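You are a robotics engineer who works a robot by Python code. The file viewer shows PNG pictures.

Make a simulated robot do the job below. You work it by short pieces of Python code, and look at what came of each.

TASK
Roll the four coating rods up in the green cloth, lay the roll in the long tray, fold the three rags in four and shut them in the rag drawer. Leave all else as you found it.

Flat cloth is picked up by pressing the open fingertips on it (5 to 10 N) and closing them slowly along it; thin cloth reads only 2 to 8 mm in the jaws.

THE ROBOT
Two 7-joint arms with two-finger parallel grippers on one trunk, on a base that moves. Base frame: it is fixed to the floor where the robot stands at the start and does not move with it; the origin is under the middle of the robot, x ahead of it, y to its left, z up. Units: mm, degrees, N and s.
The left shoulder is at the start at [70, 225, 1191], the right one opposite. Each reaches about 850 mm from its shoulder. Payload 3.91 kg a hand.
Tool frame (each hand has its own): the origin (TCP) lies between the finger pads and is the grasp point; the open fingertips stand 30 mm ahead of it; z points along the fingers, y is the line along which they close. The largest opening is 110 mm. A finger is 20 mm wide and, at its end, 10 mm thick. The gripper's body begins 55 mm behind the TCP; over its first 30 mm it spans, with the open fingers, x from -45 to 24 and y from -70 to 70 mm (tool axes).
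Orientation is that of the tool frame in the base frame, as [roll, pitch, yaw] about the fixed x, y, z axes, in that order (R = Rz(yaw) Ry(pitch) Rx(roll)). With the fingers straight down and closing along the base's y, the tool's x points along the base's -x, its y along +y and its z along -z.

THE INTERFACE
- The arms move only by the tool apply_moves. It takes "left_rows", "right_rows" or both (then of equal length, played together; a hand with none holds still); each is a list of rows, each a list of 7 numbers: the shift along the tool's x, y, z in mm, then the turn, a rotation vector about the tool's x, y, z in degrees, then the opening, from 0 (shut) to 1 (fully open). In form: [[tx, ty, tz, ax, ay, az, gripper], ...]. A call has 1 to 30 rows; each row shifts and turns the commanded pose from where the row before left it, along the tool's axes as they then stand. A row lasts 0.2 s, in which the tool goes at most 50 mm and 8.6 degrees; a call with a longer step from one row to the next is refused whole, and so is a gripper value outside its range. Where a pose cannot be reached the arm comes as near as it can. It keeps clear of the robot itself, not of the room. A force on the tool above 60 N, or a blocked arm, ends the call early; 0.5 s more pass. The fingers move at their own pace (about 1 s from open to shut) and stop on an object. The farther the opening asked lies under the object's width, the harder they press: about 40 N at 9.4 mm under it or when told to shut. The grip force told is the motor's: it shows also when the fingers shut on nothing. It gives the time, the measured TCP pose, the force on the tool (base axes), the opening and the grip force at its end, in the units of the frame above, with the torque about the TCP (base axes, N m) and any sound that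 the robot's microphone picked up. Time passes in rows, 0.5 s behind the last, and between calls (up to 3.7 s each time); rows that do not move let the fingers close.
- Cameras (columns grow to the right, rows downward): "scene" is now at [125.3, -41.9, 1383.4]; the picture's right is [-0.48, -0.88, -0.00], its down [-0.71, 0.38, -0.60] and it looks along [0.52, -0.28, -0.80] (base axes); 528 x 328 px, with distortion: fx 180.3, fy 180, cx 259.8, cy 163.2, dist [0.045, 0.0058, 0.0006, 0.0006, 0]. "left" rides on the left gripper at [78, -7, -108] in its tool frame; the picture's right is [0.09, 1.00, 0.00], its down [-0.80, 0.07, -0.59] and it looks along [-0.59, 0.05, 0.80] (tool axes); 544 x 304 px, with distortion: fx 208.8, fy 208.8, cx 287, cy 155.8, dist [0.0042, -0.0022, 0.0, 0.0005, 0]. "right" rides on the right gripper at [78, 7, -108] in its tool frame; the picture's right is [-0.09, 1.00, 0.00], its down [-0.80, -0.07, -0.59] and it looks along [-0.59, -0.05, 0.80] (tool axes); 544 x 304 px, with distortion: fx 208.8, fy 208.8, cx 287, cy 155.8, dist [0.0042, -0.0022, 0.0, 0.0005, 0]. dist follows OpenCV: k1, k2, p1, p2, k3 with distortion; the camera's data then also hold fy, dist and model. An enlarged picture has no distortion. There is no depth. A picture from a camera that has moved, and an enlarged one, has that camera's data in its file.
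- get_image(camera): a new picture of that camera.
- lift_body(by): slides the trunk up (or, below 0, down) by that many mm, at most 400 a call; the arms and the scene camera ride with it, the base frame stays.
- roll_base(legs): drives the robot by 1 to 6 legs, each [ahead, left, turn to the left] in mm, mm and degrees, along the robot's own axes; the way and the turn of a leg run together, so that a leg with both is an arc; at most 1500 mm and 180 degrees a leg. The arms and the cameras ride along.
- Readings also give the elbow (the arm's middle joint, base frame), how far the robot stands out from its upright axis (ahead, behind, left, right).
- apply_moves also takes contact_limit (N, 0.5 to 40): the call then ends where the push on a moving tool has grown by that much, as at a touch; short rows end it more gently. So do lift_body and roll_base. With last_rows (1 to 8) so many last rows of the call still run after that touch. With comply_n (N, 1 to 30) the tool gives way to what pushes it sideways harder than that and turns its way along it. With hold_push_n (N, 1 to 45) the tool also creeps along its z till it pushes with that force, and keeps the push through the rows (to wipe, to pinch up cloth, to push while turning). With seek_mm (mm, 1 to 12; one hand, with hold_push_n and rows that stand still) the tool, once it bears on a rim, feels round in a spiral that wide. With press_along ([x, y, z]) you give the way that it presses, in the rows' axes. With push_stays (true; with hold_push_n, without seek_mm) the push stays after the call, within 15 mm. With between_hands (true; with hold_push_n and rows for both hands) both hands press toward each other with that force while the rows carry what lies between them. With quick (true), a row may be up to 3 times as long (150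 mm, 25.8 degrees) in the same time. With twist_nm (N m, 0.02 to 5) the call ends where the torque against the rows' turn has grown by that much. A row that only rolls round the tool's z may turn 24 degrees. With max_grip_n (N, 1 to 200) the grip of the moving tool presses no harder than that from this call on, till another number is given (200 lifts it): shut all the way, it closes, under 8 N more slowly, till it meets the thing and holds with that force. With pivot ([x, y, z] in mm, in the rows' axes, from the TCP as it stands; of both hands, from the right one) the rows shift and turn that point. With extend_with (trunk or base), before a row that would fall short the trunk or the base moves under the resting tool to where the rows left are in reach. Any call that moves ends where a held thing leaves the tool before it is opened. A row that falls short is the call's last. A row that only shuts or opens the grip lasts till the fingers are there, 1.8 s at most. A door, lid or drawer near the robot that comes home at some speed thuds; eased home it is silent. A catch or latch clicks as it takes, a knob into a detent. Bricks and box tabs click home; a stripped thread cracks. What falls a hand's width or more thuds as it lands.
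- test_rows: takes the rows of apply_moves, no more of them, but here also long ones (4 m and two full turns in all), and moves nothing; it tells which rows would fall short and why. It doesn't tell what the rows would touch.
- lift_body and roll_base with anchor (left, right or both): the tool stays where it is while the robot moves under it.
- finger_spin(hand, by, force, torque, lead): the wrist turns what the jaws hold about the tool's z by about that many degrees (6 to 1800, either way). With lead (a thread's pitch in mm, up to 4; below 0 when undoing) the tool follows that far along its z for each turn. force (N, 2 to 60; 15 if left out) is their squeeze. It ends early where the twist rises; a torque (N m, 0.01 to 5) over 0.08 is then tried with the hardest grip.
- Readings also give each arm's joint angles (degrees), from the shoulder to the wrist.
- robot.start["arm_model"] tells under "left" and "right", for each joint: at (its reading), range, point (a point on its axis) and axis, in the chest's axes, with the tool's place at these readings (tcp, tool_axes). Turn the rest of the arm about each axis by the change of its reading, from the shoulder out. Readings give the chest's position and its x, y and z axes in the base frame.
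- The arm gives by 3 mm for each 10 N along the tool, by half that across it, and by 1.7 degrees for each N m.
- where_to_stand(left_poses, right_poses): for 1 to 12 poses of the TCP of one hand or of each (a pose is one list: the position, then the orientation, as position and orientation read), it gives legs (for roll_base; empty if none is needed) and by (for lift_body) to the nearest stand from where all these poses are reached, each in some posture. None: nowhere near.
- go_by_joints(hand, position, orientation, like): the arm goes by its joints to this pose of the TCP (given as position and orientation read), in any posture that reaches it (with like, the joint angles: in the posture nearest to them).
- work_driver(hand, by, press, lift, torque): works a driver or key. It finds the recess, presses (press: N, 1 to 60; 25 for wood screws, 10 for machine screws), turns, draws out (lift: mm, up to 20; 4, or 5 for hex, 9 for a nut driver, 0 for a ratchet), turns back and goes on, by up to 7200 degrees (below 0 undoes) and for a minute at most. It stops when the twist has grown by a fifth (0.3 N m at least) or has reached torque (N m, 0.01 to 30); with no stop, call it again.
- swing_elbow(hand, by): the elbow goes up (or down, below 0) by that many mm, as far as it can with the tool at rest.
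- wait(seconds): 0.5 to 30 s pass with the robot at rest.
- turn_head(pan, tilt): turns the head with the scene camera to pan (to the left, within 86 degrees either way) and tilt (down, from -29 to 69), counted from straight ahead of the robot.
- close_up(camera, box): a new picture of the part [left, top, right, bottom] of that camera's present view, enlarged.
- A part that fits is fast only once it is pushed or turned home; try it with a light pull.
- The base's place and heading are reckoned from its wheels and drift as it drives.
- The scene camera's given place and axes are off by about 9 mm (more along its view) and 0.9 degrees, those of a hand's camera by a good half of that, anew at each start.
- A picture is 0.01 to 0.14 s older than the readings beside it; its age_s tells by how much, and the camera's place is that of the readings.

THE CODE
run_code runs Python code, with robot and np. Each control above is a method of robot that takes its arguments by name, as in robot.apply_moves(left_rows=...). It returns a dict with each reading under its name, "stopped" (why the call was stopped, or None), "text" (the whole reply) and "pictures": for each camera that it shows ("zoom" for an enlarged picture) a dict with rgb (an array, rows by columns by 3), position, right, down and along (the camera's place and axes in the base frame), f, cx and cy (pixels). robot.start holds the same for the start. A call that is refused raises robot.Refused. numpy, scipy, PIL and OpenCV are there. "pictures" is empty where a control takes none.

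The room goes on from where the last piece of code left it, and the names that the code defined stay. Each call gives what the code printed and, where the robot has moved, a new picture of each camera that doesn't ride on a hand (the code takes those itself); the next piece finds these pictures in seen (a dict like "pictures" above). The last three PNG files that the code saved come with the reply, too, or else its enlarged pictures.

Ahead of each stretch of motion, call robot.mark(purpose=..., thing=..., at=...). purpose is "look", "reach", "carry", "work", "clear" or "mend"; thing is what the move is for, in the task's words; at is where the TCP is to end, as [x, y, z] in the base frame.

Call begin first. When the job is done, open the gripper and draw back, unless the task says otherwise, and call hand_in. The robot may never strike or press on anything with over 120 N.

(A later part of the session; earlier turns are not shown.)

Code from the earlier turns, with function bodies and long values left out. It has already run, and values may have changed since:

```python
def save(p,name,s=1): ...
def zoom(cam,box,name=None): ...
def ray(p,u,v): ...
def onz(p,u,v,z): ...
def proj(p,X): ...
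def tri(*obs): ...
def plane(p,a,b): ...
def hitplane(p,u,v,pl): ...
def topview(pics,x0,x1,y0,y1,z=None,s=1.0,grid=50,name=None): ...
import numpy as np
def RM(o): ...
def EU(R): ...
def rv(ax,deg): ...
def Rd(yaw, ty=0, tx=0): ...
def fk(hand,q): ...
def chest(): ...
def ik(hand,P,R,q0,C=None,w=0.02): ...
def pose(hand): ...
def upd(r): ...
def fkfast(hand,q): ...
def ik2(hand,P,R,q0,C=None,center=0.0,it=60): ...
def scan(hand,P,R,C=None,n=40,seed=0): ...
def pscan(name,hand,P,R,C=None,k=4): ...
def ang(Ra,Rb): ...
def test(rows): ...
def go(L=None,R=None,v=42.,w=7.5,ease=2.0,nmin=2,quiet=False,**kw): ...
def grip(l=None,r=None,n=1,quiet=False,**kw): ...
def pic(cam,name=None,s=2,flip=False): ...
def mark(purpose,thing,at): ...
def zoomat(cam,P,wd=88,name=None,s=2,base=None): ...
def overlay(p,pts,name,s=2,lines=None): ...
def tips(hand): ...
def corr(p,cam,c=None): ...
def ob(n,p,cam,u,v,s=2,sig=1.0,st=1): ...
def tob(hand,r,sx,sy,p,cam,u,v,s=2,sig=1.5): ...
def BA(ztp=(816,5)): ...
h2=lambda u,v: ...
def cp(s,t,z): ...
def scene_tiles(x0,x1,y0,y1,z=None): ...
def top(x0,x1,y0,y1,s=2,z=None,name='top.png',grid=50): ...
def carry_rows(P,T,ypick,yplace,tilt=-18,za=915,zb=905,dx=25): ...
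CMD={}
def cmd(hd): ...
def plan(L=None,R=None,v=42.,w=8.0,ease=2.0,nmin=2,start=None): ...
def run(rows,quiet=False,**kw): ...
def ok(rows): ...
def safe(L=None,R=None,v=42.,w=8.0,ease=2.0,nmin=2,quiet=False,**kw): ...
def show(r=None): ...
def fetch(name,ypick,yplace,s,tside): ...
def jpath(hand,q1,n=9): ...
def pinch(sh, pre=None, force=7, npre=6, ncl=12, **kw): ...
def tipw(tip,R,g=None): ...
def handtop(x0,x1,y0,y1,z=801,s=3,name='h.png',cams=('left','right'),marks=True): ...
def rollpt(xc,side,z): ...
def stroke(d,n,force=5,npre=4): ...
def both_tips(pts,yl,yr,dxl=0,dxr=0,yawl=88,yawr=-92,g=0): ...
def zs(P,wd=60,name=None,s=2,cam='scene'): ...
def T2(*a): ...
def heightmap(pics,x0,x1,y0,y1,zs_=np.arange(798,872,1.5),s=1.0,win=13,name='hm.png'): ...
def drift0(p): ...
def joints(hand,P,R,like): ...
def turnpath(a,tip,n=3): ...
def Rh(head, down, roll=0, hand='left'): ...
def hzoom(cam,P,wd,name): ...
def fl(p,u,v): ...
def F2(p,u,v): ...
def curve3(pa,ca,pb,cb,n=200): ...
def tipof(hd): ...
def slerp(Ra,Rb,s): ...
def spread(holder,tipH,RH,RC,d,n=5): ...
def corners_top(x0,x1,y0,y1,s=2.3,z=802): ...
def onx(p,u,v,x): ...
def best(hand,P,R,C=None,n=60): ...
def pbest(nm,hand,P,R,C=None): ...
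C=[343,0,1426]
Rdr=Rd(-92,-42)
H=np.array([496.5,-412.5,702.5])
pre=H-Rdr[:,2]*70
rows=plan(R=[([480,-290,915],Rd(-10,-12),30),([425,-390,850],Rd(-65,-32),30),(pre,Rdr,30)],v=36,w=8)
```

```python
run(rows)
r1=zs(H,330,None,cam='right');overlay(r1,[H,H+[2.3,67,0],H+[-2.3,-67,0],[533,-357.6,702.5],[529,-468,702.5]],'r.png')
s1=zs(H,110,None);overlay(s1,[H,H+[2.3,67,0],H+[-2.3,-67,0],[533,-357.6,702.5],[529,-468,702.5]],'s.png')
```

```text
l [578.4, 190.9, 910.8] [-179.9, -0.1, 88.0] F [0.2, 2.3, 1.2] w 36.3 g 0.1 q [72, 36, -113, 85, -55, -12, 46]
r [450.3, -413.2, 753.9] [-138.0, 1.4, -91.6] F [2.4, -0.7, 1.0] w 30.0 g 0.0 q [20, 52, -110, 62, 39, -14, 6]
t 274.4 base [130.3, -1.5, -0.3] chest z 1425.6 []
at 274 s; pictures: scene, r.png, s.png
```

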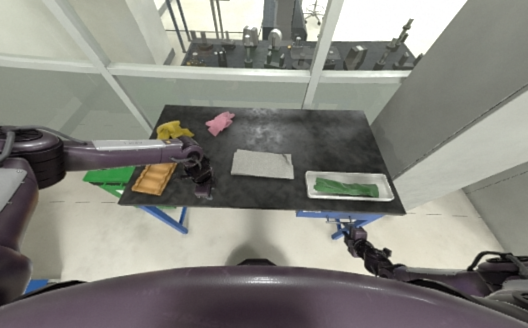

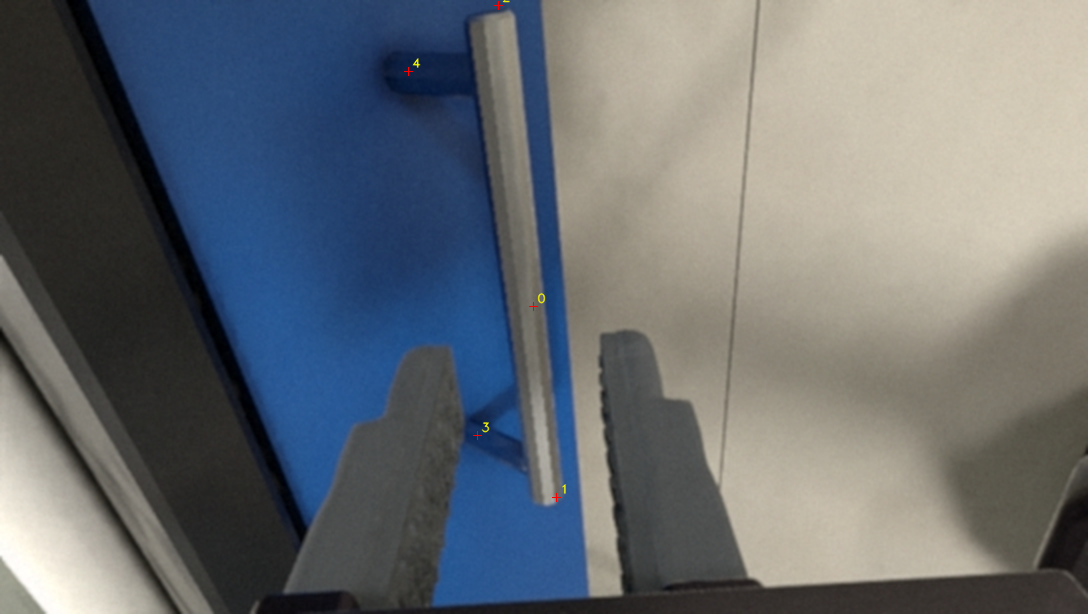

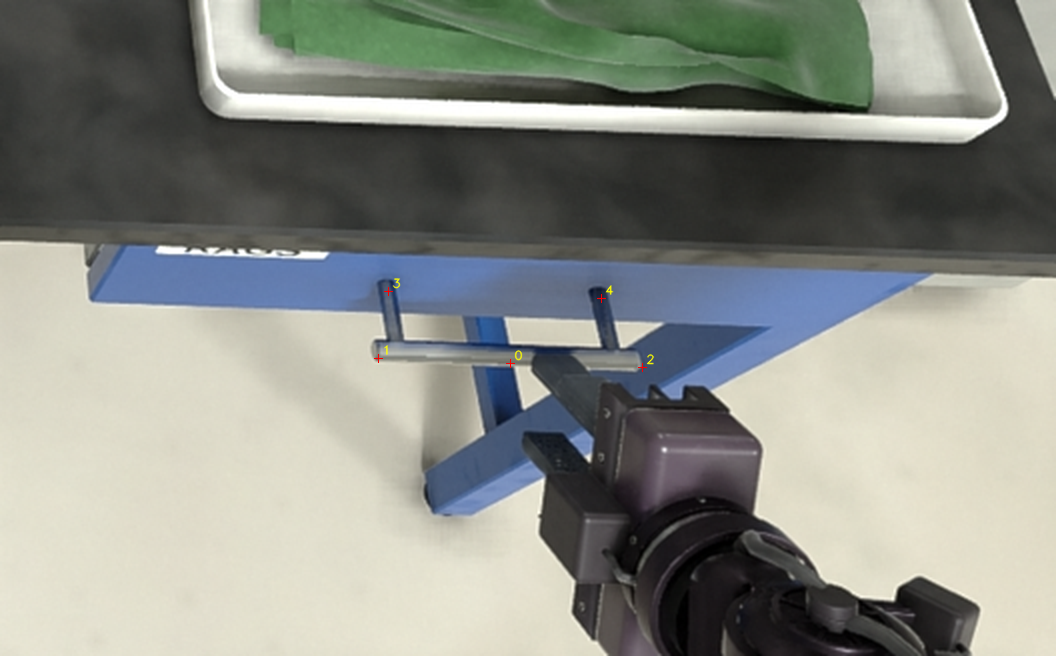

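```python
a,ea=T2((r1,492,16),(s1,640,361));b,eb=T2((r1,548,500),(s1,374,350));H=(a+b)/2;print(a,ea,b,eb,H)
ph=np.degrees(np.arctan2(*(b-a)[[1,0]]));print(ph)
G=H-Rdr[:,2]*15
safe(R=[(G,Rdr,28)],v=14,quiet=True)
mark('work','rag drawer',G+[-300,10,0])
grip(r=0,n=1)
```

```text
[ 496.3 -478.3  703.4] [0.7, 0.7] [ 502.3 -343.6  703.4] [0.6, 0.6] [ 499.3 -410.9  703.4]
87.45286309088408
l [578.2, 191.0, 910.9] [-179.9, -0.1, 88.0] F [0.3, 2.1, 1.4] w 36.3 g 0.0 q [72, 36, -113, 85, -55, -12, 46]
r [489.6, -411.1, 714.0] [-138.1, 1.3, -91.4] F [0.1, 0.8, -2.0] w 10.4 g 39.4 q [18, 40, -106, 42, 34, -8, 11]
t 277.5 base [130.2, -1.5, -0.3] chest z 1425.7 []
at 278 s; pictures: scene
```

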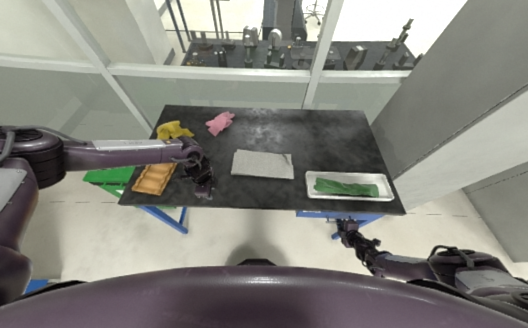

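```python
DU=np.array([np.cos(np.radians(-2.3)),np.sin(np.radians(-2.3)),0]);DV=np.array([-DU[1],DU[0],0])
G0=pose('right')[0].copy()
rows=plan(R=[(G0-DU*200,None,0)],v=16,ease=3);assert ok(rows)
run(rows,comply_n=10)
s1=zs([430,-410,700],170,'s.png')
```

```text
l [578.6, 191.3, 910.5] [-179.9, -0.1, 88.0] F [0.4, 0.6, 1.1] w 36.3 g 0.2 q [72, 36, -113, 85, -55, -12, 46]
r [292.2, -403.4, 714.1] [-137.8, 1.2, -91.4] F [6.2, 0.0, -0.9] w 10.4 g 39.7 q [-3, 41, -105, 45, 56, -11, 6]
t 281.2 base [130.3, -1.5, -0.3] chest z 1425.6 []
at 281 s; pictures: scene, s.png
```

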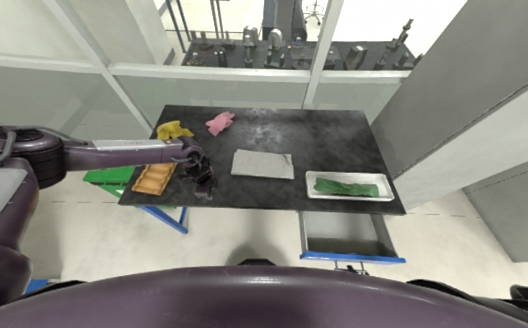

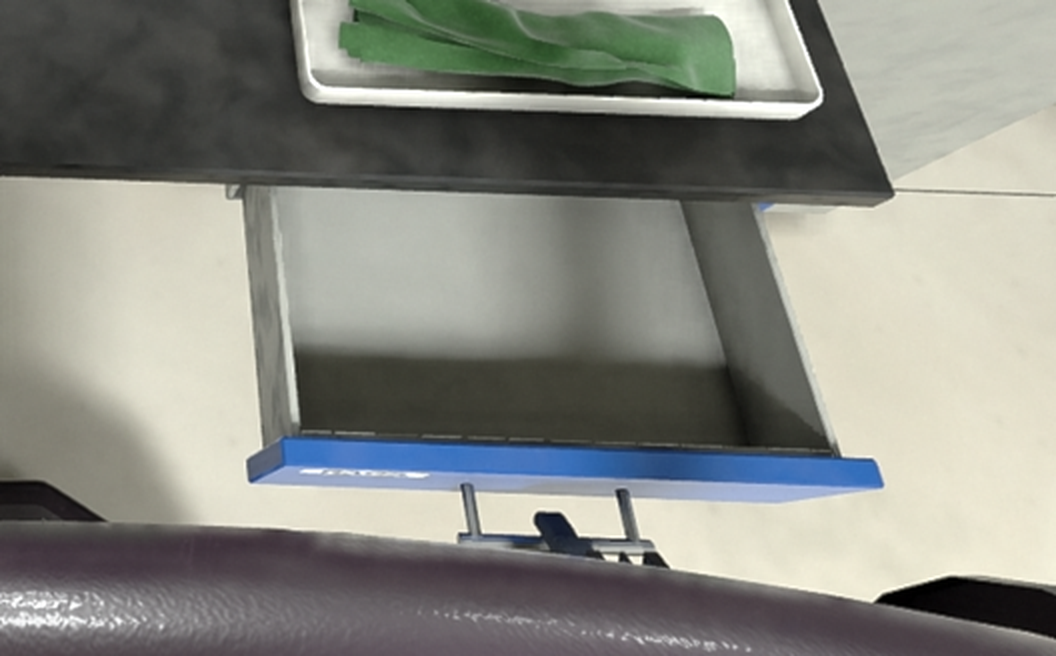

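```python
sD=s1
rows=plan(R=[(G0-DU*332,None,0)],v=12,ease=2);assert ok(rows)
run(rows,contact_limit=12)
s1=zs([380,-410,700],170,'s.png')
```

```text
l [578.6, 190.6, 910.8] [-179.9, -0.1, 88.0] F [0.7, 0.6, 0.9] w 36.3 g 0.0 q [72, 36, -113, 84, -55, -11, 46]
r [157.9, -398.3, 714.3] [-138.1, 1.3, -91.3] F [4.8, -1.9, -1.3] w 10.4 g 40.2 q [-22, 24, -98, 14, 67, -3, 14]
t 287.4 base [130.3, -1.5, -0.3] chest z 1425.6 []
at 287 s; pictures: scene, s.png
```

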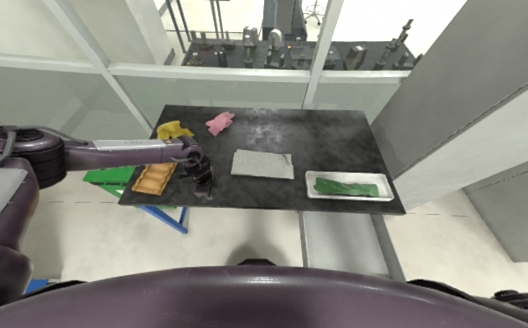

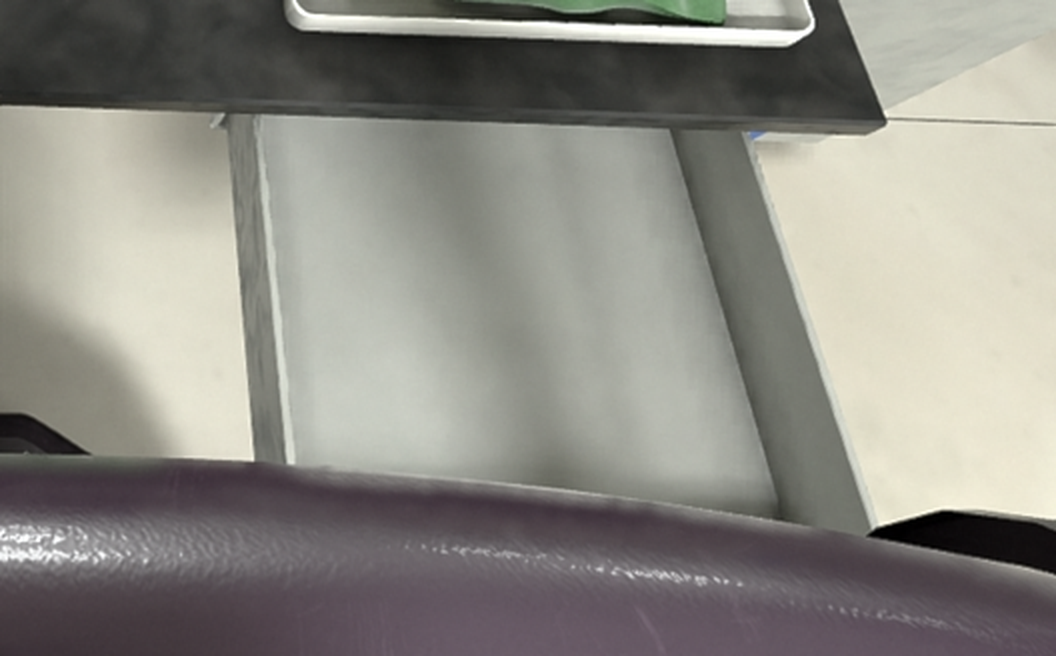

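```python
def dc(P): return np.array([(P-H)@DU,(P-H)@DV,P[2]])
for z in(740,750,760,770):
    print(z,[dc(onz(sD,*h2(*a),z))[:2] for a in[(279,186),(300,428),(750,203),(829,452)]],'plate',[dc(onz(sD,*h2(*a),z))[:2] for a in[(283,436),(878,458),(282,462)]])
for z in(645,655,665):
    print('floor',z,[dc(onz(sD,*h2(*a),z))[:2] for a in[(680,200),(748,443),(243,186),(263,445)]])
print('table edge',[dc(onz(sD,*h2(*a),800))[:2] for a in[(300,168),(800,187)]])
mark('clear','rag drawer',[150,-400,900])
grip(r=34,quiet=True)
PR,RR=pose('right');CMD.clear()
safe(R=[(PR-RR[:,2]*45,RR,36),([150,-390,850],Rd(-110,-25),45),([330,-300,930],Rd(-160,-8),50)],v=[16,30,36])
_=pic('right','r.png',2,True)
```

```text
740 [array([ 39. , 176.9]), array([-133.1,  179.1]), array([  39.2, -189.2]), array([-135.5, -187.8])] plate [array([-138.6,  191.5]), array([-138.1, -220.7]), array([-154.9,  193.9])]
750 [array([ 35.7, 179.4]), array([-134.5,  181.6]), array([  35.8, -182.5]), array([-136.8, -181.1])] plate [array([-139.9,  193.9]), array([-139.4, -213.6]), array([-156. ,  196.2])]
760 [array([ 32.3, 181.9]), array([-135.8,  184.1]), array([  32.5, -175.8]), array([-138.2, -174.4])] plate [array([-141.2,  196.2]), array([-140.7, -206.5]), array([-157.1,  198.5])]
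770 [array([ 29. , 184.4]), array([-137.2,  186.6]), array([  29.2, -169.1]), array([-139.5, -167.7])] plate [array([-142.5,  198.5]), array([-142. , -199.5]), array([-158.3,  200.8])]
floor 645 [array([  71.3, -192.9]), array([-118.7, -190.6]), array([ 69.5, 184.3]), array([-133.2,  185.4])]
floor 655 [array([  67.9, -186.8]), array([-120.1, -184.5]), array([ 66.2, 186.5]), array([-134.4,  187.6])]
floor 665 [array([  64.6, -180.7]), array([-121.5, -178.4]), array([ 62.9, 188.7]), array([-135.6,  189.8])]
table edge [array([ 33. , 175.1]), array([  32.4, -189.5])]
l [578.4, 190.8, 910.8] [-179.9, -0.1, 88.0] F [0.2, 1.0, 0.7] w 36.3 g 0.1 q [72, 36, -113, 85, -55, -12, 46]
r [329.1, -300.2, 929.7] [-177.0, 7.5, -159.8] F [-0.4, 1.6, -1.3] w 50.4 g 0.1 q [13, 85, -80, 128, -19, -41, 82]
t 292.6 base [130.3, -1.5, -0.3] chest z 1425.2 []
at 293 s; pictures: scene, r.png
```

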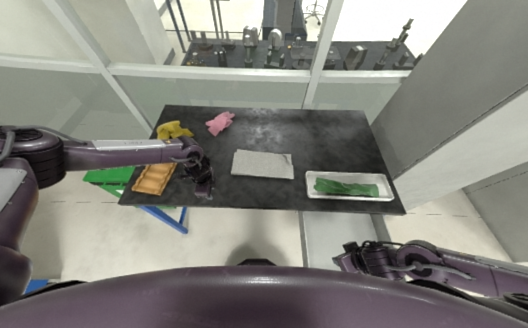

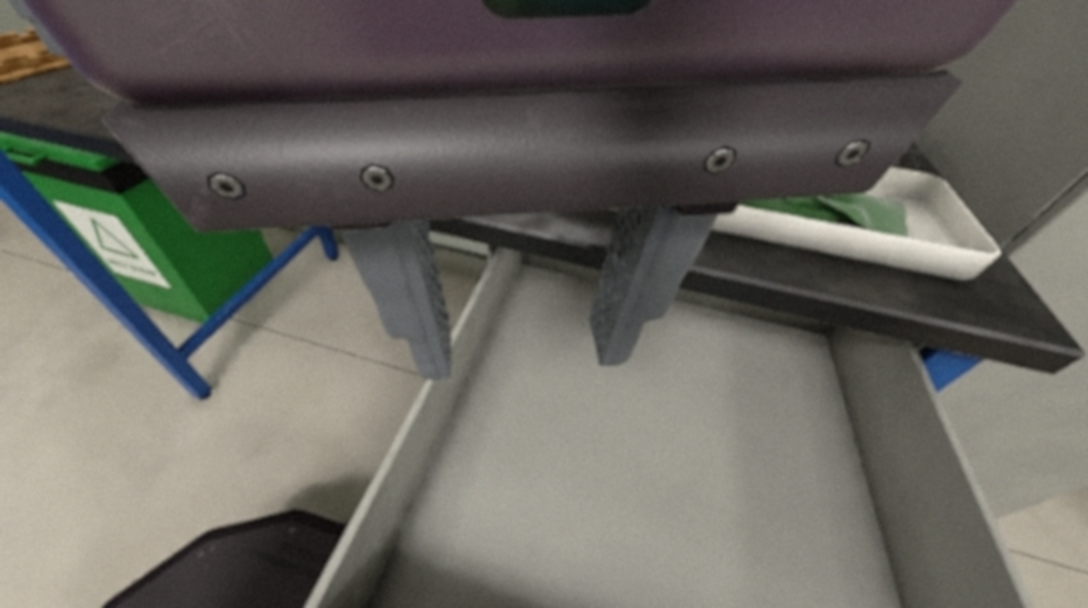

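```python
import inspect
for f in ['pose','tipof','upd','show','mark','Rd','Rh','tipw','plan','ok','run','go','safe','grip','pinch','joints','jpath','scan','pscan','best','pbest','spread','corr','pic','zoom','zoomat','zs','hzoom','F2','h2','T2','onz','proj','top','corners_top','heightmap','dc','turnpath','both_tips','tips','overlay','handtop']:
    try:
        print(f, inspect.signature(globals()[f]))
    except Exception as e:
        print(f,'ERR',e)
show()
```

```text
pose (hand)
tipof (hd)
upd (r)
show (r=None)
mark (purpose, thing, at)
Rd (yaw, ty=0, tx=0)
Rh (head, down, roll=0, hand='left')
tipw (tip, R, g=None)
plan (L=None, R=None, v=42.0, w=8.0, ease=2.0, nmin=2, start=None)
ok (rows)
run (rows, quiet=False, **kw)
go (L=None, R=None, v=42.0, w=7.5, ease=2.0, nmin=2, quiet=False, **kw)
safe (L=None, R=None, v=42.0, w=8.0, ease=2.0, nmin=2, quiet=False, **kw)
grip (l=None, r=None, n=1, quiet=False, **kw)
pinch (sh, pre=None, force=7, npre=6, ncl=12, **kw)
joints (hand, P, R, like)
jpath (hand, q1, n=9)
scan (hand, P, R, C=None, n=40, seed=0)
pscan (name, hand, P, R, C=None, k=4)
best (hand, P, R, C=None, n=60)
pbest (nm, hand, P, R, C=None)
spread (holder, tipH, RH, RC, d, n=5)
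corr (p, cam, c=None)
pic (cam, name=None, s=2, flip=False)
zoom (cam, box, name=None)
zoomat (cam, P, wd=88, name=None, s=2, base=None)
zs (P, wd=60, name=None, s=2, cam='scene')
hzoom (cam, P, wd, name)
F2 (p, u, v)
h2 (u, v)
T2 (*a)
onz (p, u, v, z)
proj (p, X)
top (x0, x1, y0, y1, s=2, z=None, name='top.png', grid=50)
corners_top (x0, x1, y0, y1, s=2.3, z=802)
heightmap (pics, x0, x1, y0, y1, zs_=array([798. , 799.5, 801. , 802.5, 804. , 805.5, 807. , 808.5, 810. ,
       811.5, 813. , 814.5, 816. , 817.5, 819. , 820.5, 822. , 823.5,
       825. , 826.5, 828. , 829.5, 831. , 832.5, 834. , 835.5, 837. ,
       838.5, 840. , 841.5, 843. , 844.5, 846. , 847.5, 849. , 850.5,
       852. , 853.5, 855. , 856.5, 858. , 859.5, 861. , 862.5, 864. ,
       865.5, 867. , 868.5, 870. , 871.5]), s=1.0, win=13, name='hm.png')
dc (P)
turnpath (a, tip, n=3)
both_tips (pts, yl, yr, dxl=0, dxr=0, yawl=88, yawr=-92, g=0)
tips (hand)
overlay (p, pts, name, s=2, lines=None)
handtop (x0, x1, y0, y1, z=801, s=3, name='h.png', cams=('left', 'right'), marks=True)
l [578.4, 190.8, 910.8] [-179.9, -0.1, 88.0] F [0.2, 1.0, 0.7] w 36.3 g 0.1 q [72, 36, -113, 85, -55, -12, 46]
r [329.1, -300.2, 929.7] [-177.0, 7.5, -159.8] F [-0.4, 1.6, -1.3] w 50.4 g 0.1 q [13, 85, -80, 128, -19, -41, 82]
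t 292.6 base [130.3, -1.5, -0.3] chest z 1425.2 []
at 293 s; pictures: none, as the robot has not moved
```

```python
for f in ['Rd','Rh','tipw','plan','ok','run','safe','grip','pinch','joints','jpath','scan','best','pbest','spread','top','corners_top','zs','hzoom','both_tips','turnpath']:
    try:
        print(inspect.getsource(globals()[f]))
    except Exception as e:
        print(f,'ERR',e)
p=pic('scene','scene.png',2)
```

```text
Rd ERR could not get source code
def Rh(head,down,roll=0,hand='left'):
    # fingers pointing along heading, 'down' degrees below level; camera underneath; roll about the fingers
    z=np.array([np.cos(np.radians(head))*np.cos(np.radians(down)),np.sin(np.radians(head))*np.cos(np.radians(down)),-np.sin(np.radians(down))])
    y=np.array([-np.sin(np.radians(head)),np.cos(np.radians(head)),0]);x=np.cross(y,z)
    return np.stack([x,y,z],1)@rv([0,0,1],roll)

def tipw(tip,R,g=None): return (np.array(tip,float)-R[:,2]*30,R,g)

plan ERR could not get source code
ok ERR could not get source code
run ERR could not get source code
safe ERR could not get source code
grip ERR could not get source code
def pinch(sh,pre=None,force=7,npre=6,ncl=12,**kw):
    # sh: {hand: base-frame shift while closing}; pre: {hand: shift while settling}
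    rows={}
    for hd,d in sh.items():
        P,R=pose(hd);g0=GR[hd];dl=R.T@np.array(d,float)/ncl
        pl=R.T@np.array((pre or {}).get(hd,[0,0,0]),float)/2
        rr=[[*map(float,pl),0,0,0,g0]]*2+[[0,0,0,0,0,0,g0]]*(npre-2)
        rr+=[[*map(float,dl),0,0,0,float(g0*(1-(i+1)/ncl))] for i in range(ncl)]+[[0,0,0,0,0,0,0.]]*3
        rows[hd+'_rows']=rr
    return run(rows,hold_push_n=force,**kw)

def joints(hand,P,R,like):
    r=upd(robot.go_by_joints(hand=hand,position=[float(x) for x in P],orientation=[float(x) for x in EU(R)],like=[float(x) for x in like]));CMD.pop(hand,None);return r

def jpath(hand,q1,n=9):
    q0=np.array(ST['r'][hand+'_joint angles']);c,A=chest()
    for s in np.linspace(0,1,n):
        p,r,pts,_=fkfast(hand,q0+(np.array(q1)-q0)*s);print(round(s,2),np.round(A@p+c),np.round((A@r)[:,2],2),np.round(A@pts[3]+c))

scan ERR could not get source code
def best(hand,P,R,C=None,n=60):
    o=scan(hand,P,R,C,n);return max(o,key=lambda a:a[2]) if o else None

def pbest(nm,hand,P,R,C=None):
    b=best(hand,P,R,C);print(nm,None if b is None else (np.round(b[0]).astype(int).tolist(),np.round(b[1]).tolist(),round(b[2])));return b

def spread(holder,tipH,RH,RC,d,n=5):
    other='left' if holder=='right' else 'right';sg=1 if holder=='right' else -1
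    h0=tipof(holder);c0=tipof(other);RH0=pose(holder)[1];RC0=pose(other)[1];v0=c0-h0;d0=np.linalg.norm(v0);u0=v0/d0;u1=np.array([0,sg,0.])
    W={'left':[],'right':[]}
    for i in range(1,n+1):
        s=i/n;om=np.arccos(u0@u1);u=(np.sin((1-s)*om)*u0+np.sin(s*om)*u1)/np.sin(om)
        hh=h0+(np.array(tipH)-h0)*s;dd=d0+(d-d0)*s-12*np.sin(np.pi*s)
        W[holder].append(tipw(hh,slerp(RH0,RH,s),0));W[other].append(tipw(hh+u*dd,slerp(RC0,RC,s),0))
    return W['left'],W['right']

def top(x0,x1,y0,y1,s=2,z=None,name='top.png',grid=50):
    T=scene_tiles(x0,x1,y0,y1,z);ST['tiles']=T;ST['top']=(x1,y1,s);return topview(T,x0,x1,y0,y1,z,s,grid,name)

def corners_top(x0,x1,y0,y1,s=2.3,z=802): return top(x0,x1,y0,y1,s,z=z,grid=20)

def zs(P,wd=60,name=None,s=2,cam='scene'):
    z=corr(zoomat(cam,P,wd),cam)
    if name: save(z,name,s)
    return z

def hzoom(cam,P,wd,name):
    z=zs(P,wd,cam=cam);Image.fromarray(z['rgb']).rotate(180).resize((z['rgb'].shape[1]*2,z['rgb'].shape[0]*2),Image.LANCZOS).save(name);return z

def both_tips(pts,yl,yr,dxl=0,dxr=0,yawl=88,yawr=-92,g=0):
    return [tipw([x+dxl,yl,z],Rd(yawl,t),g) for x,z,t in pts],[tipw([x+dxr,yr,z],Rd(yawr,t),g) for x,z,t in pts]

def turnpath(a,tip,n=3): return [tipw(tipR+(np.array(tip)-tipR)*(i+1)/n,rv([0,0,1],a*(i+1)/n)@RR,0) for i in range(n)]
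at 293 s; pictures: scene.png
```

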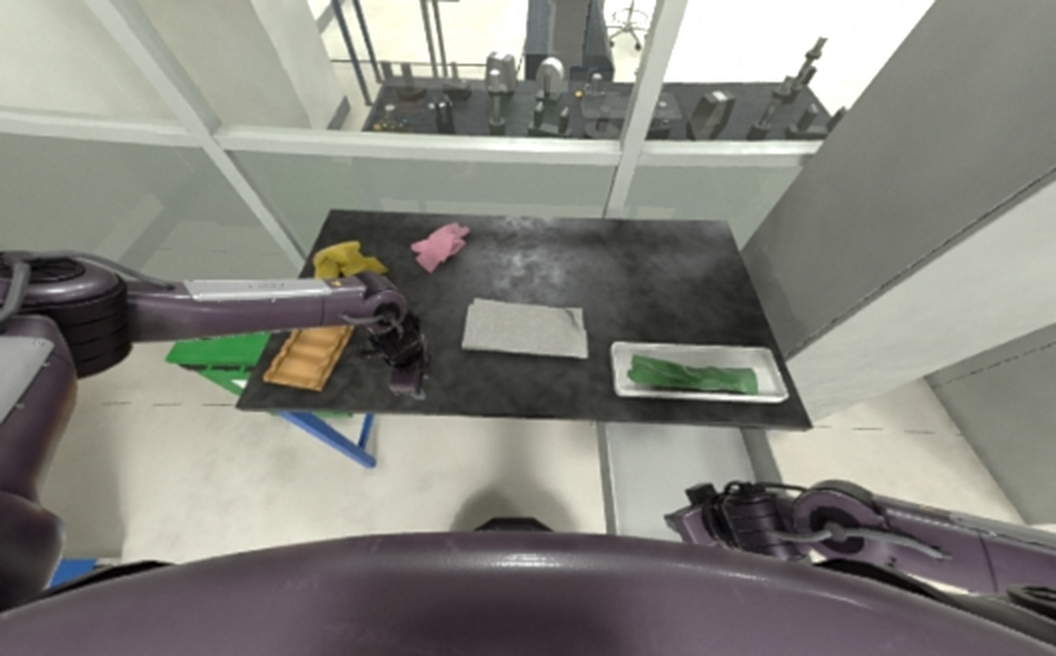

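```python
mark('reach','white rag',[773,-36,831])
r=upd(robot.roll_base(legs=[[213,2,0.3]]));CMD.clear()
print(r['text'][:1500])
show()
corners_top(660,900,-230,160,s=2.6,z=803)
```

```text
time_s: 295.1
left_position: [791.6, 192.8, 910.5]
left_orientation: [-179.9, -0.1, 88.2]
left_force: [-0.4, 1.7, 1.8]
left_torque: [-0.26, -0.01, -0.02]
left_width: 36.3
left_gripper_force: 0.0
left_joint angles: [72.1, 36.1, -113.3, 84.9, -55.0, -11.6, 46.5]
left_elbow: [654.0, 386.0, 1340.0]
right_position: [544.8, -299.7, 929.1]
right_orientation: [-177.0, 7.5, -159.5]
right_force: [1.7, -0.3, -0.4]
right_torque: [0.03, 0.32, 0.13]
right_width: 50.4
right_gripper_force: 0.0
right_joint angles: [13.1, 85.1, -80.5, 127.4, -19.2, -41.0, 81.6]
right_elbow: [427.0, -523.0, 1382.0]
trunk travel left (down, up): [-920.0, 20.0]
robot x, y, heading: [344.5, 1.6, -0.0]
stands out: [520.0, 260.0, 460.0, 590.0]
chest position: [349.5, -1.4, 1425.2]
chest axes: [[1.0, -0.002, -0.0036], [0.002, 1.0, 0.0007], [0.0036, -0.0008, 1.0]]
head pan, tilt: [0.0, 57.9]
l [791.6, 192.8, 910.5] [-179.9, -0.1, 88.2] F [-0.4, 1.7, 1.8] w 36.3 g 0.0 q [72, 36, -113, 85, -55, -12, 46]
r [544.8, -299.7, 929.1] [-177.0, 7.5, -159.5] F [1.7, -0.3, -0.4] w 50.4 g 0.0 q [13, 85, -80, 127, -19, -41, 82]
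t 295.1 base [344.5, 1.6, -0.0] chest z 1425.2 []
at 295 s; pictures: scene, top.png
```

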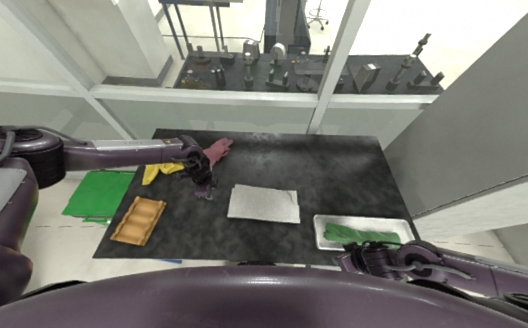

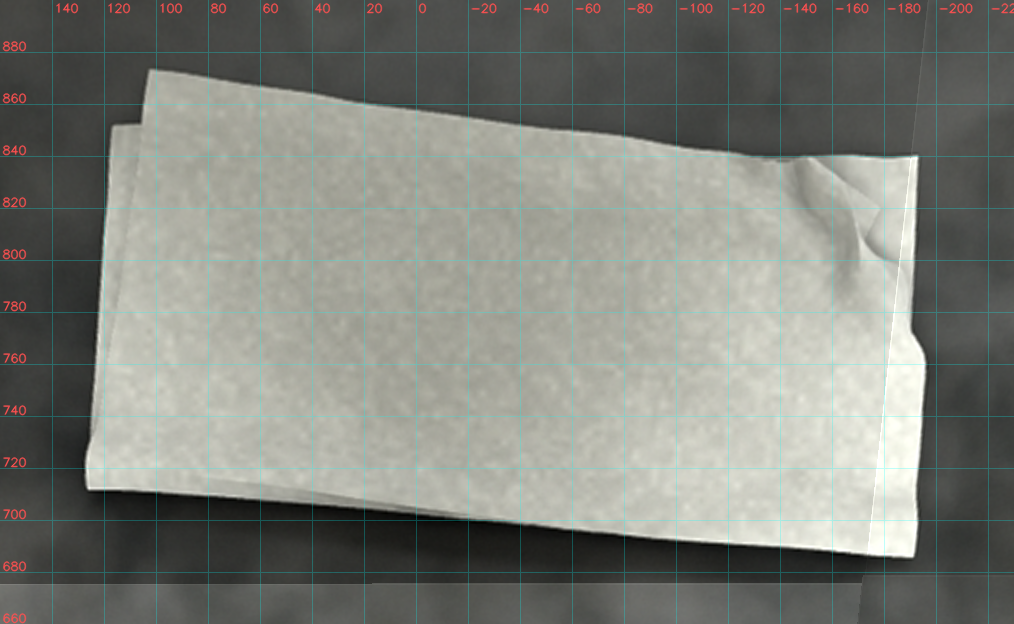

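```python
Cw=np.array([775,-37.]);Rw=Rd(176)
mark('reach','white rag',[775,-37,831])
rows=plan(None,[(np.array([690,-130,905.]),slerp(pose('right')[1],Rw,.7),50),(np.array([770,-42,865.]),Rw,50),(np.array([775,-37,837.]),Rw,50)])
print(len(rows['right_rows']));print(ok(rows))
```

```text
12
True
at 295 s; pictures: scene
```

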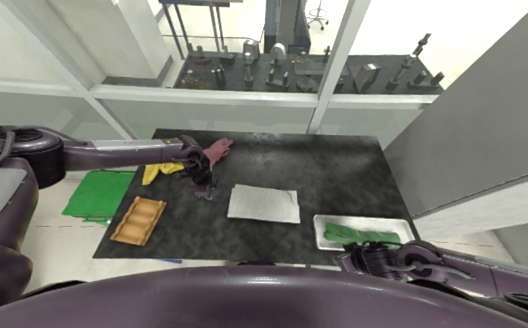

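```python
run(rows);show()
pic('right','h.png',2,True);zs([775,-37,803],120,'z.png')
```

```text
l [791.3, 194.3, 910.4] [-179.9, 0.0, 88.2] F [0.2, 1.9, 2.4] w 36.3 g 0.1 q [72, 36, -113, 85, -55, -12, 47]
r [774.7, -36.1, 836.7] [179.9, 0.0, 176.0] F [0.1, 0.6, -0.2] w 50.4 g 0.0 q [38, 11, -69, 58, -61, -44, 119]
t 298.4 base [344.4, 1.6, -0.0] chest z 1425.2 []
l [791.3, 194.3, 910.4] [-179.9, 0.0, 88.2] F [0.2, 1.9, 2.4] w 36.3 g 0.1 q [72, 36, -113, 85, -55, -12, 47]
r [774.7, -36.1, 836.7] [179.9, 0.0, 176.0] F [0.1, 0.6, -0.2] w 50.4 g 0.0 q [38, 11, -69, 58, -61, -44, 119]
t 298.4 base [344.4, 1.6, -0.0] chest z 1425.2 []
at 298 s; pictures: scene, h.png, z.png
```

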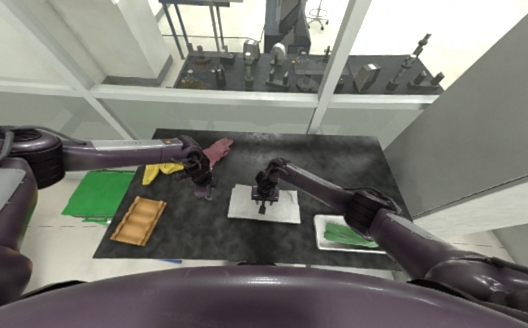

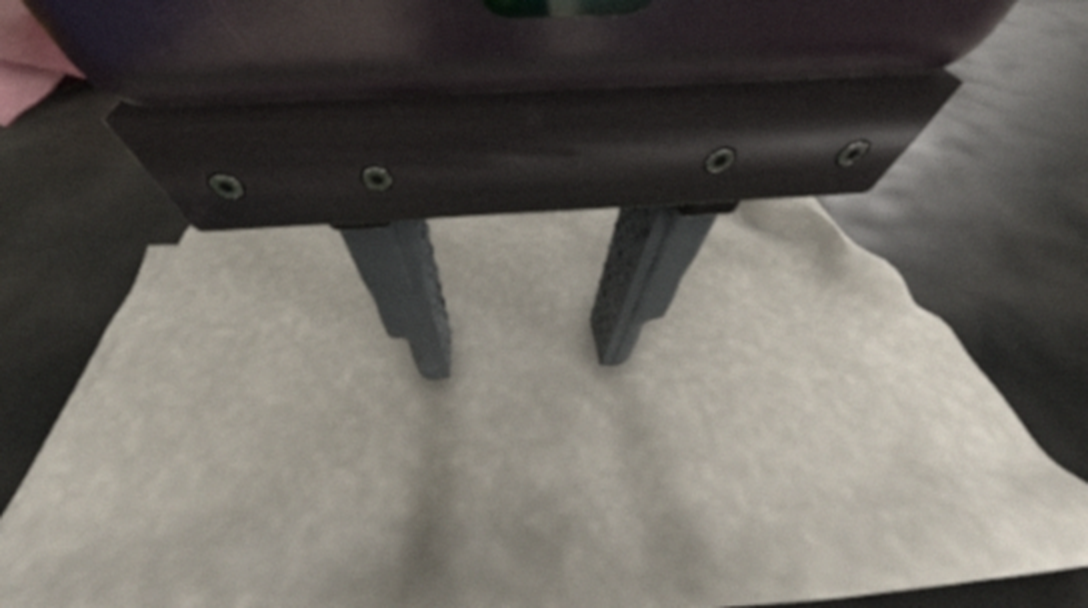

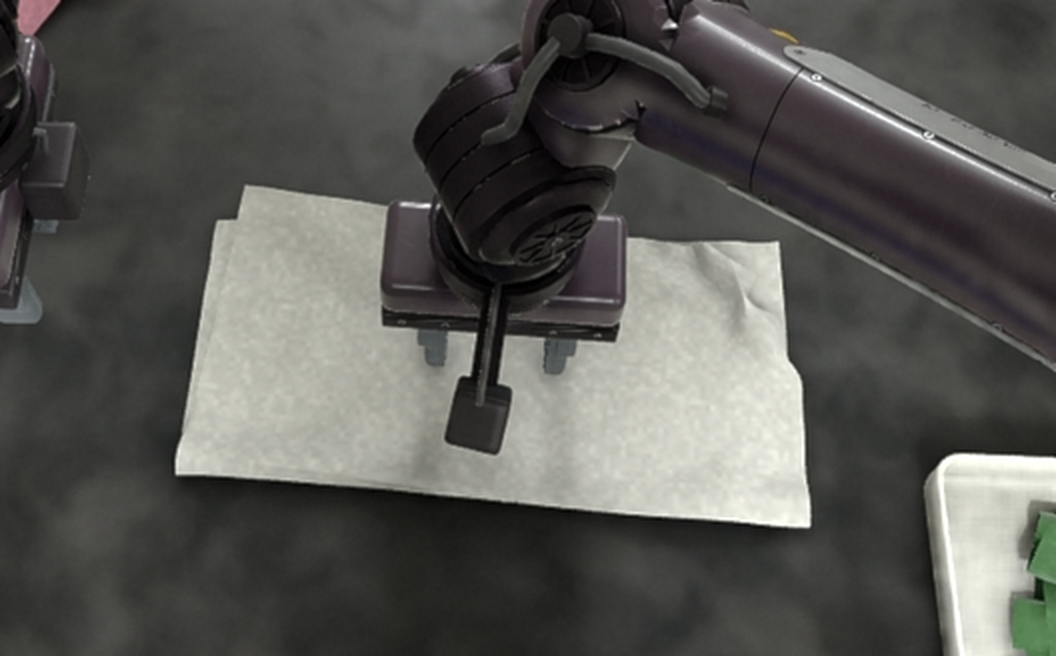

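```python
mark('work','white rag',[775,-37,831])
pinch({'right':[0,-0.8,0]},{'right':[0,-0.4,0]},npre=4,ncl=10)
pic('right','h.png',2,True);zs([775,-37,803],120,'z.png')
pic('left','l.png',2,True)
```

```text
l [791.0, 194.4, 910.5] [-179.9, 0.0, 88.2] F [-0.2, 1.8, 2.5] w 36.3 g 0.0 q [72, 36, -113, 85, -55, -12, 47]
r [775.1, -37.3, 831.9] [179.8, 0.2, 176.1] F [0.7, 0.9, 6.9] w 8.6 g 40.0 q [38, 11, -70, 58, -60, -44, 118]
t 303.1 base [344.4, 1.6, -0.0] chest z 1425.2 []
at 304 s; pictures: scene, h.png, z.png, l.png
```

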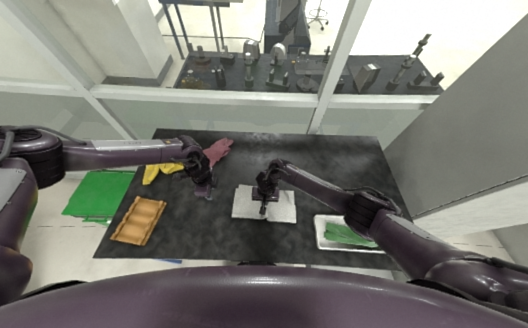

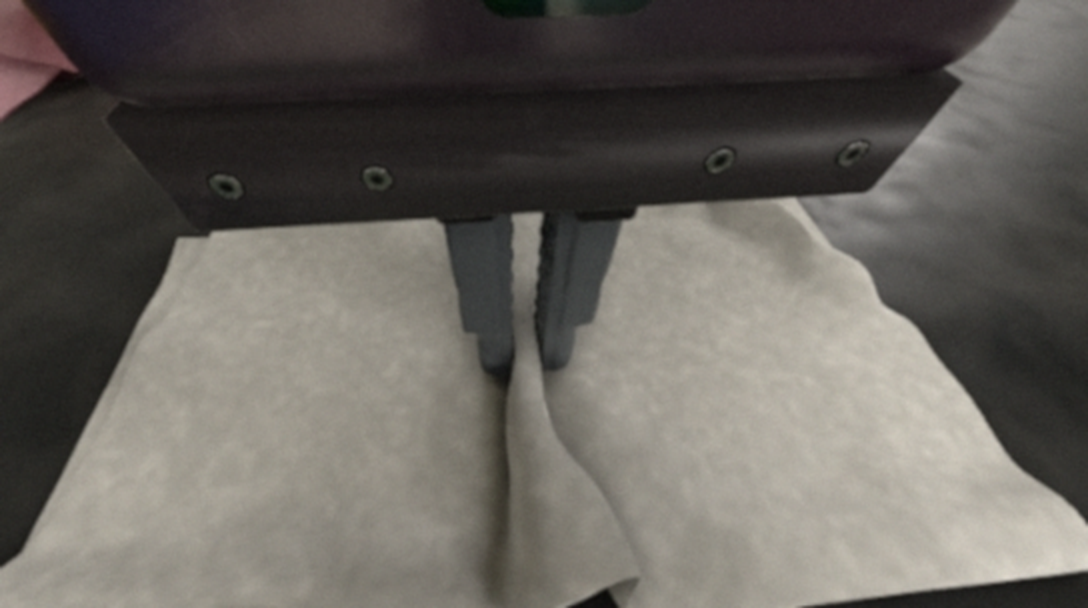

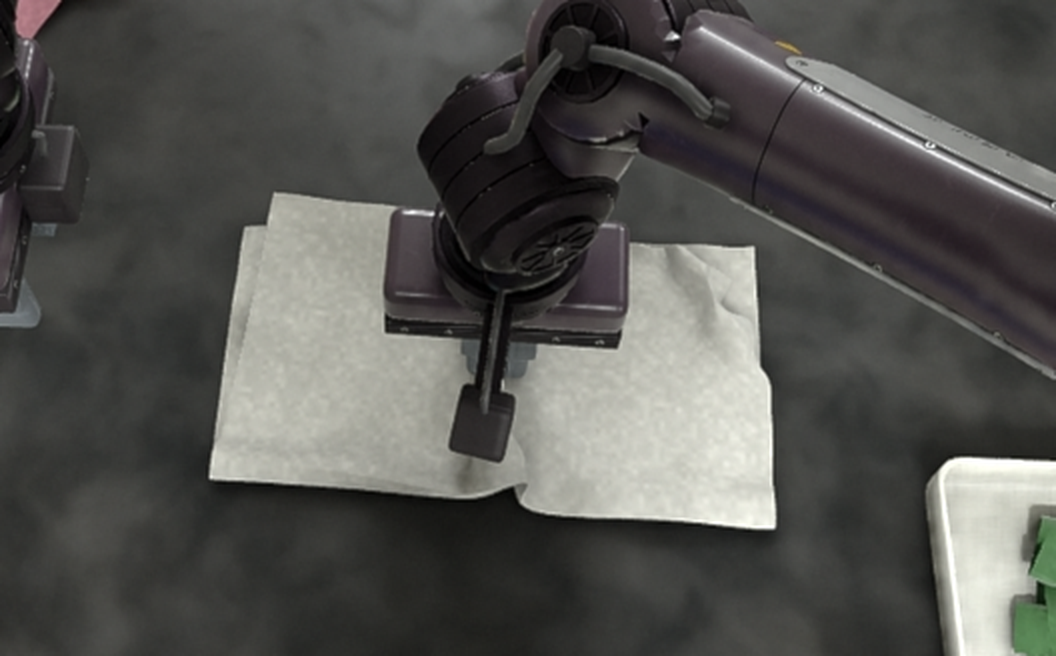

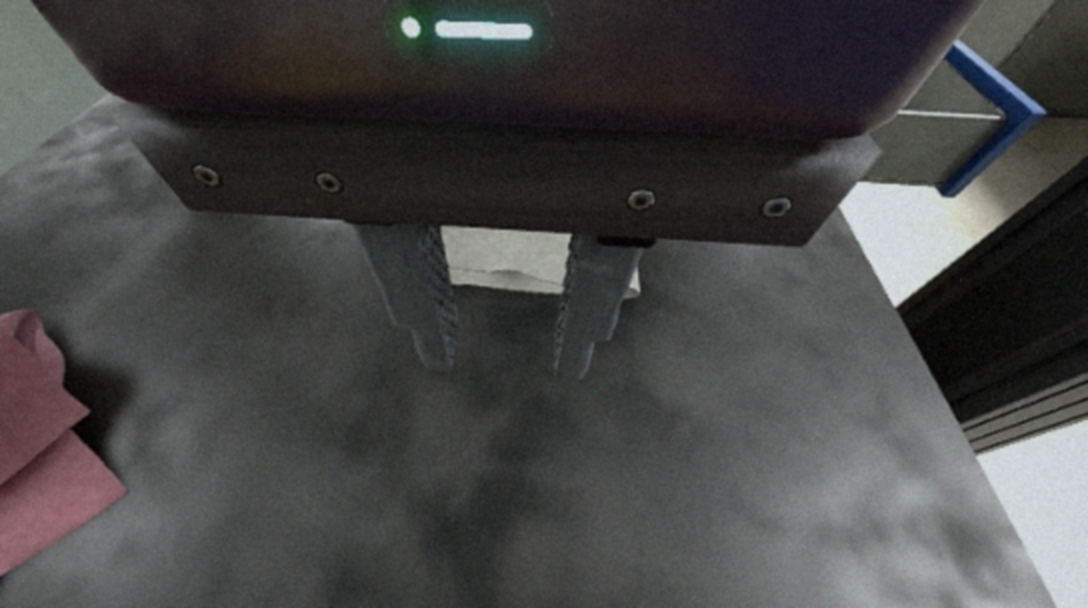

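```python
mark('carry','white rag',[465,-440,700])
Rw2=Rd(178)
rows=plan(None,[(np.array([772,-39,890.]),Rw,0),(np.array([745,-55,965.]),Rw,0),(np.array([690,-90,995.]),Rw2,0)],v=30)
print(len(rows['right_rows']),ok(rows))
full=plan(None,[(np.array([772,-39,890.]),Rw,0),(np.array([745,-55,965.]),Rw,0),(np.array([690,-90,995.]),Rw2,0),(np.array([560,-140,985.]),Rw2,0),(np.array([460,-230,950.]),Rw2,0),(np.array([455,-290,880.]),Rw2,0),(np.array([460,-450,720.]),Rw2@rv([1,0,0],0),0)],v=48)
print(len(full['right_rows']));print(robot.test_rows(**full)['text'])
```

```text
10 True
21
every row is in reach
at 304 s; pictures: scene
```

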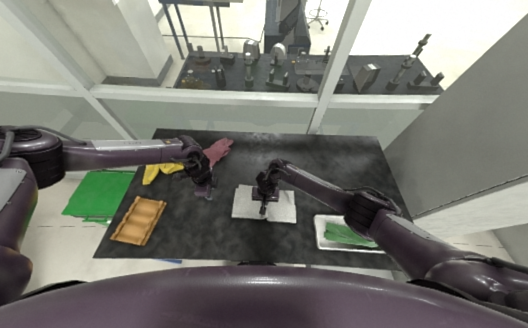

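```python
run(rows)
t=tipof('right')
pic('right','h.png',2,True);zs(t+[0,0,-50],130,'z.png')
pic('left','l.png',2,True)
```

```text
l [791.1, 193.8, 910.2] [-179.9, -0.1, 88.2] F [-0.4, 1.3, 1.8] w 36.3 g 0.0 q [72, 36, -113, 85, -55, -12, 47]
r [689.9, -90.9, 992.1] [-179.8, 0.0, 177.8] F [0.7, 0.0, 0.2] w 8.2 g 40.0 q [61, 33, -91, 109, -81, -28, 166]
t 306.1 base [344.4, 1.6, -0.0] chest z 1424.6 []
at 307 s; pictures: scene, h.png, z.png, l.png
```

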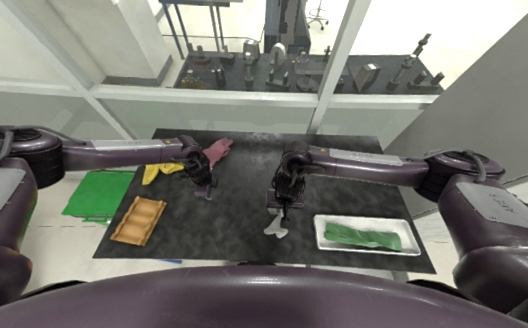

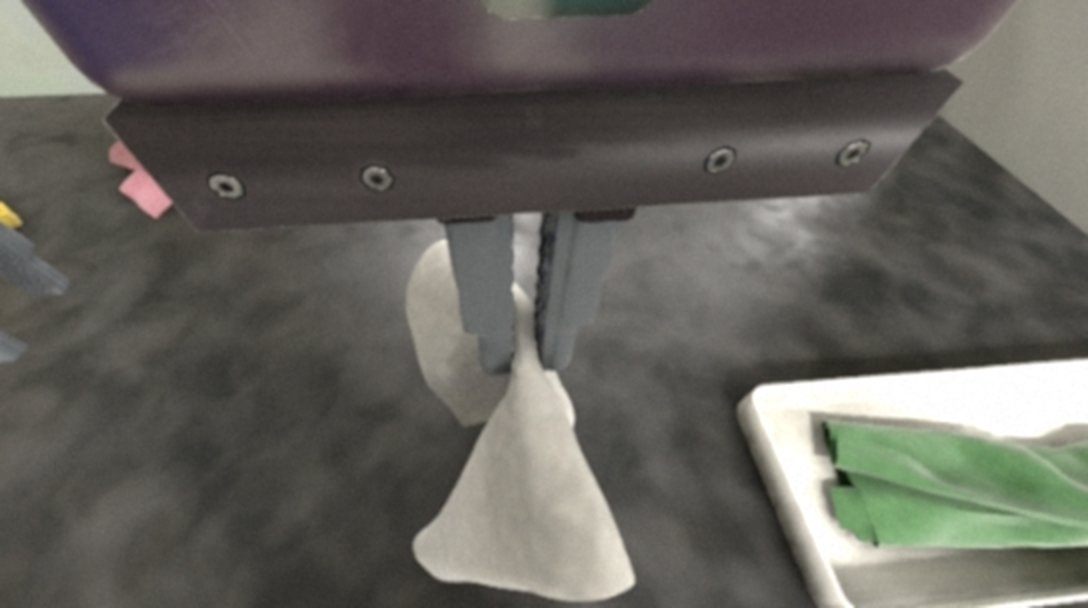

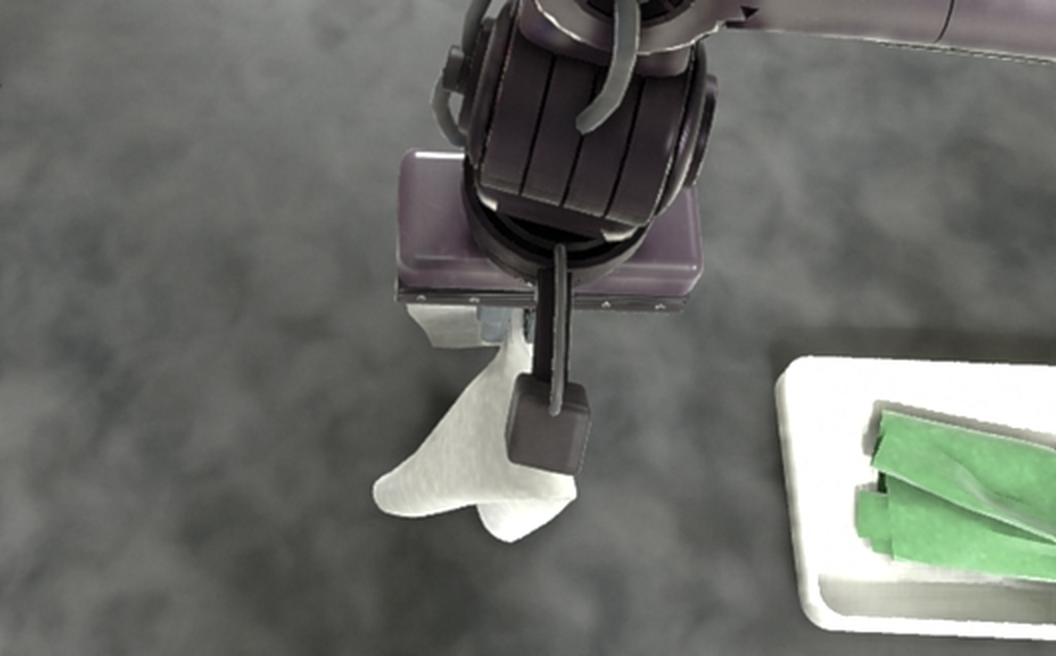

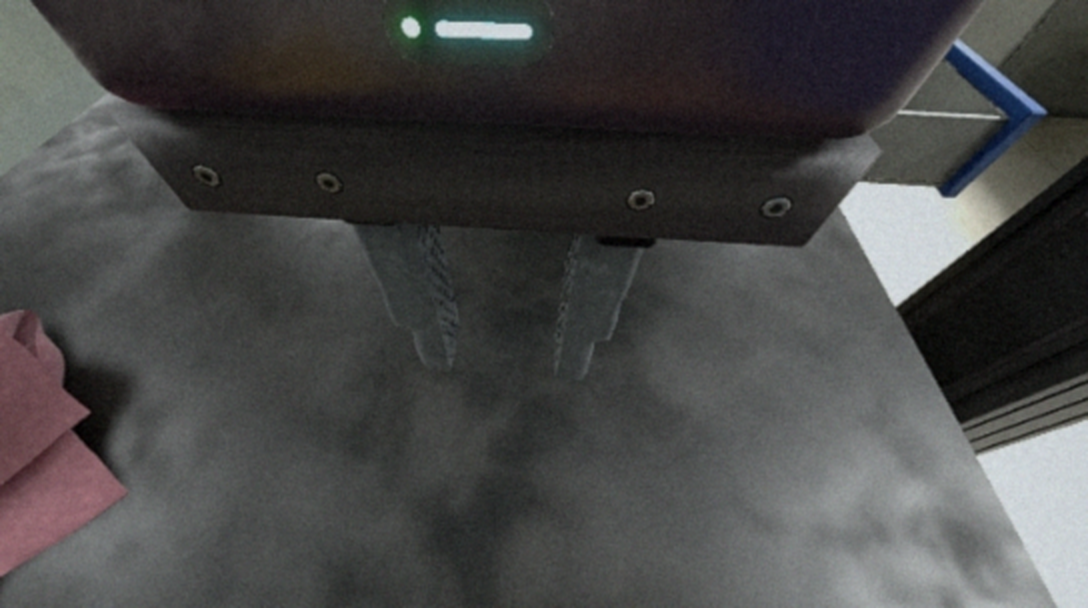

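```python
p=corr(pic('scene','scene.png',2),'scene')
print(robot.start['arm_model']['right'].keys() if isinstance(robot.start['arm_model']['right'],dict) else robot.start['arm_model']['right'])
am=robot.start['arm_model']['right']
try:
    for j in am['joints']: print(j['range'])
except Exception as e: print(am)
```

```text
dict_keys(['at', 'range', 'point', 'axis', 'slides', 'tcp', 'tool_axes'])
{'at': [-8.43, 105.93, -27.49, 112.69, -50.92, 1.67, 110.56], 'range': [[-66.0, 170.0], [-23.0, 147.0], [-147.0, 147.0], [2.0, 144.0], [-84.0, 84.0], [-115.0, 115.0], [-172.0, 172.0]], 'point': [[67.0, -152.3, 0.7], [67.0, -222.3, 0.9], [70.5, -308.8, 25.5], [95.1, -513.2, 71.6], [311.8, -459.9, -106.8], [312.8, -462.2, -181.7], [313.0, -462.4, -236.7]], 'axis': [[0.0, -1.0, 0.0022], [-0.9896, 0.0003, 0.1441], [0.0396, -0.961, 0.2737], [0.5797, 0.2452, 0.7771], [0.3505, -0.936, 0.0339], [0.9365, 0.3508, 0.0021], [0.0037, -0.0038, -1.0]], 'slides': [False, False, False, False, False, False, False], 'tcp': [313.5, -462.9, -371.7], 'tool_axes': [[-1.0, 0.0005, -0.0037], [0.0005, 1.0, -0.0038], [0.0037, -0.0038, -1.0]]}
at 310 s; pictures: scene.png
```

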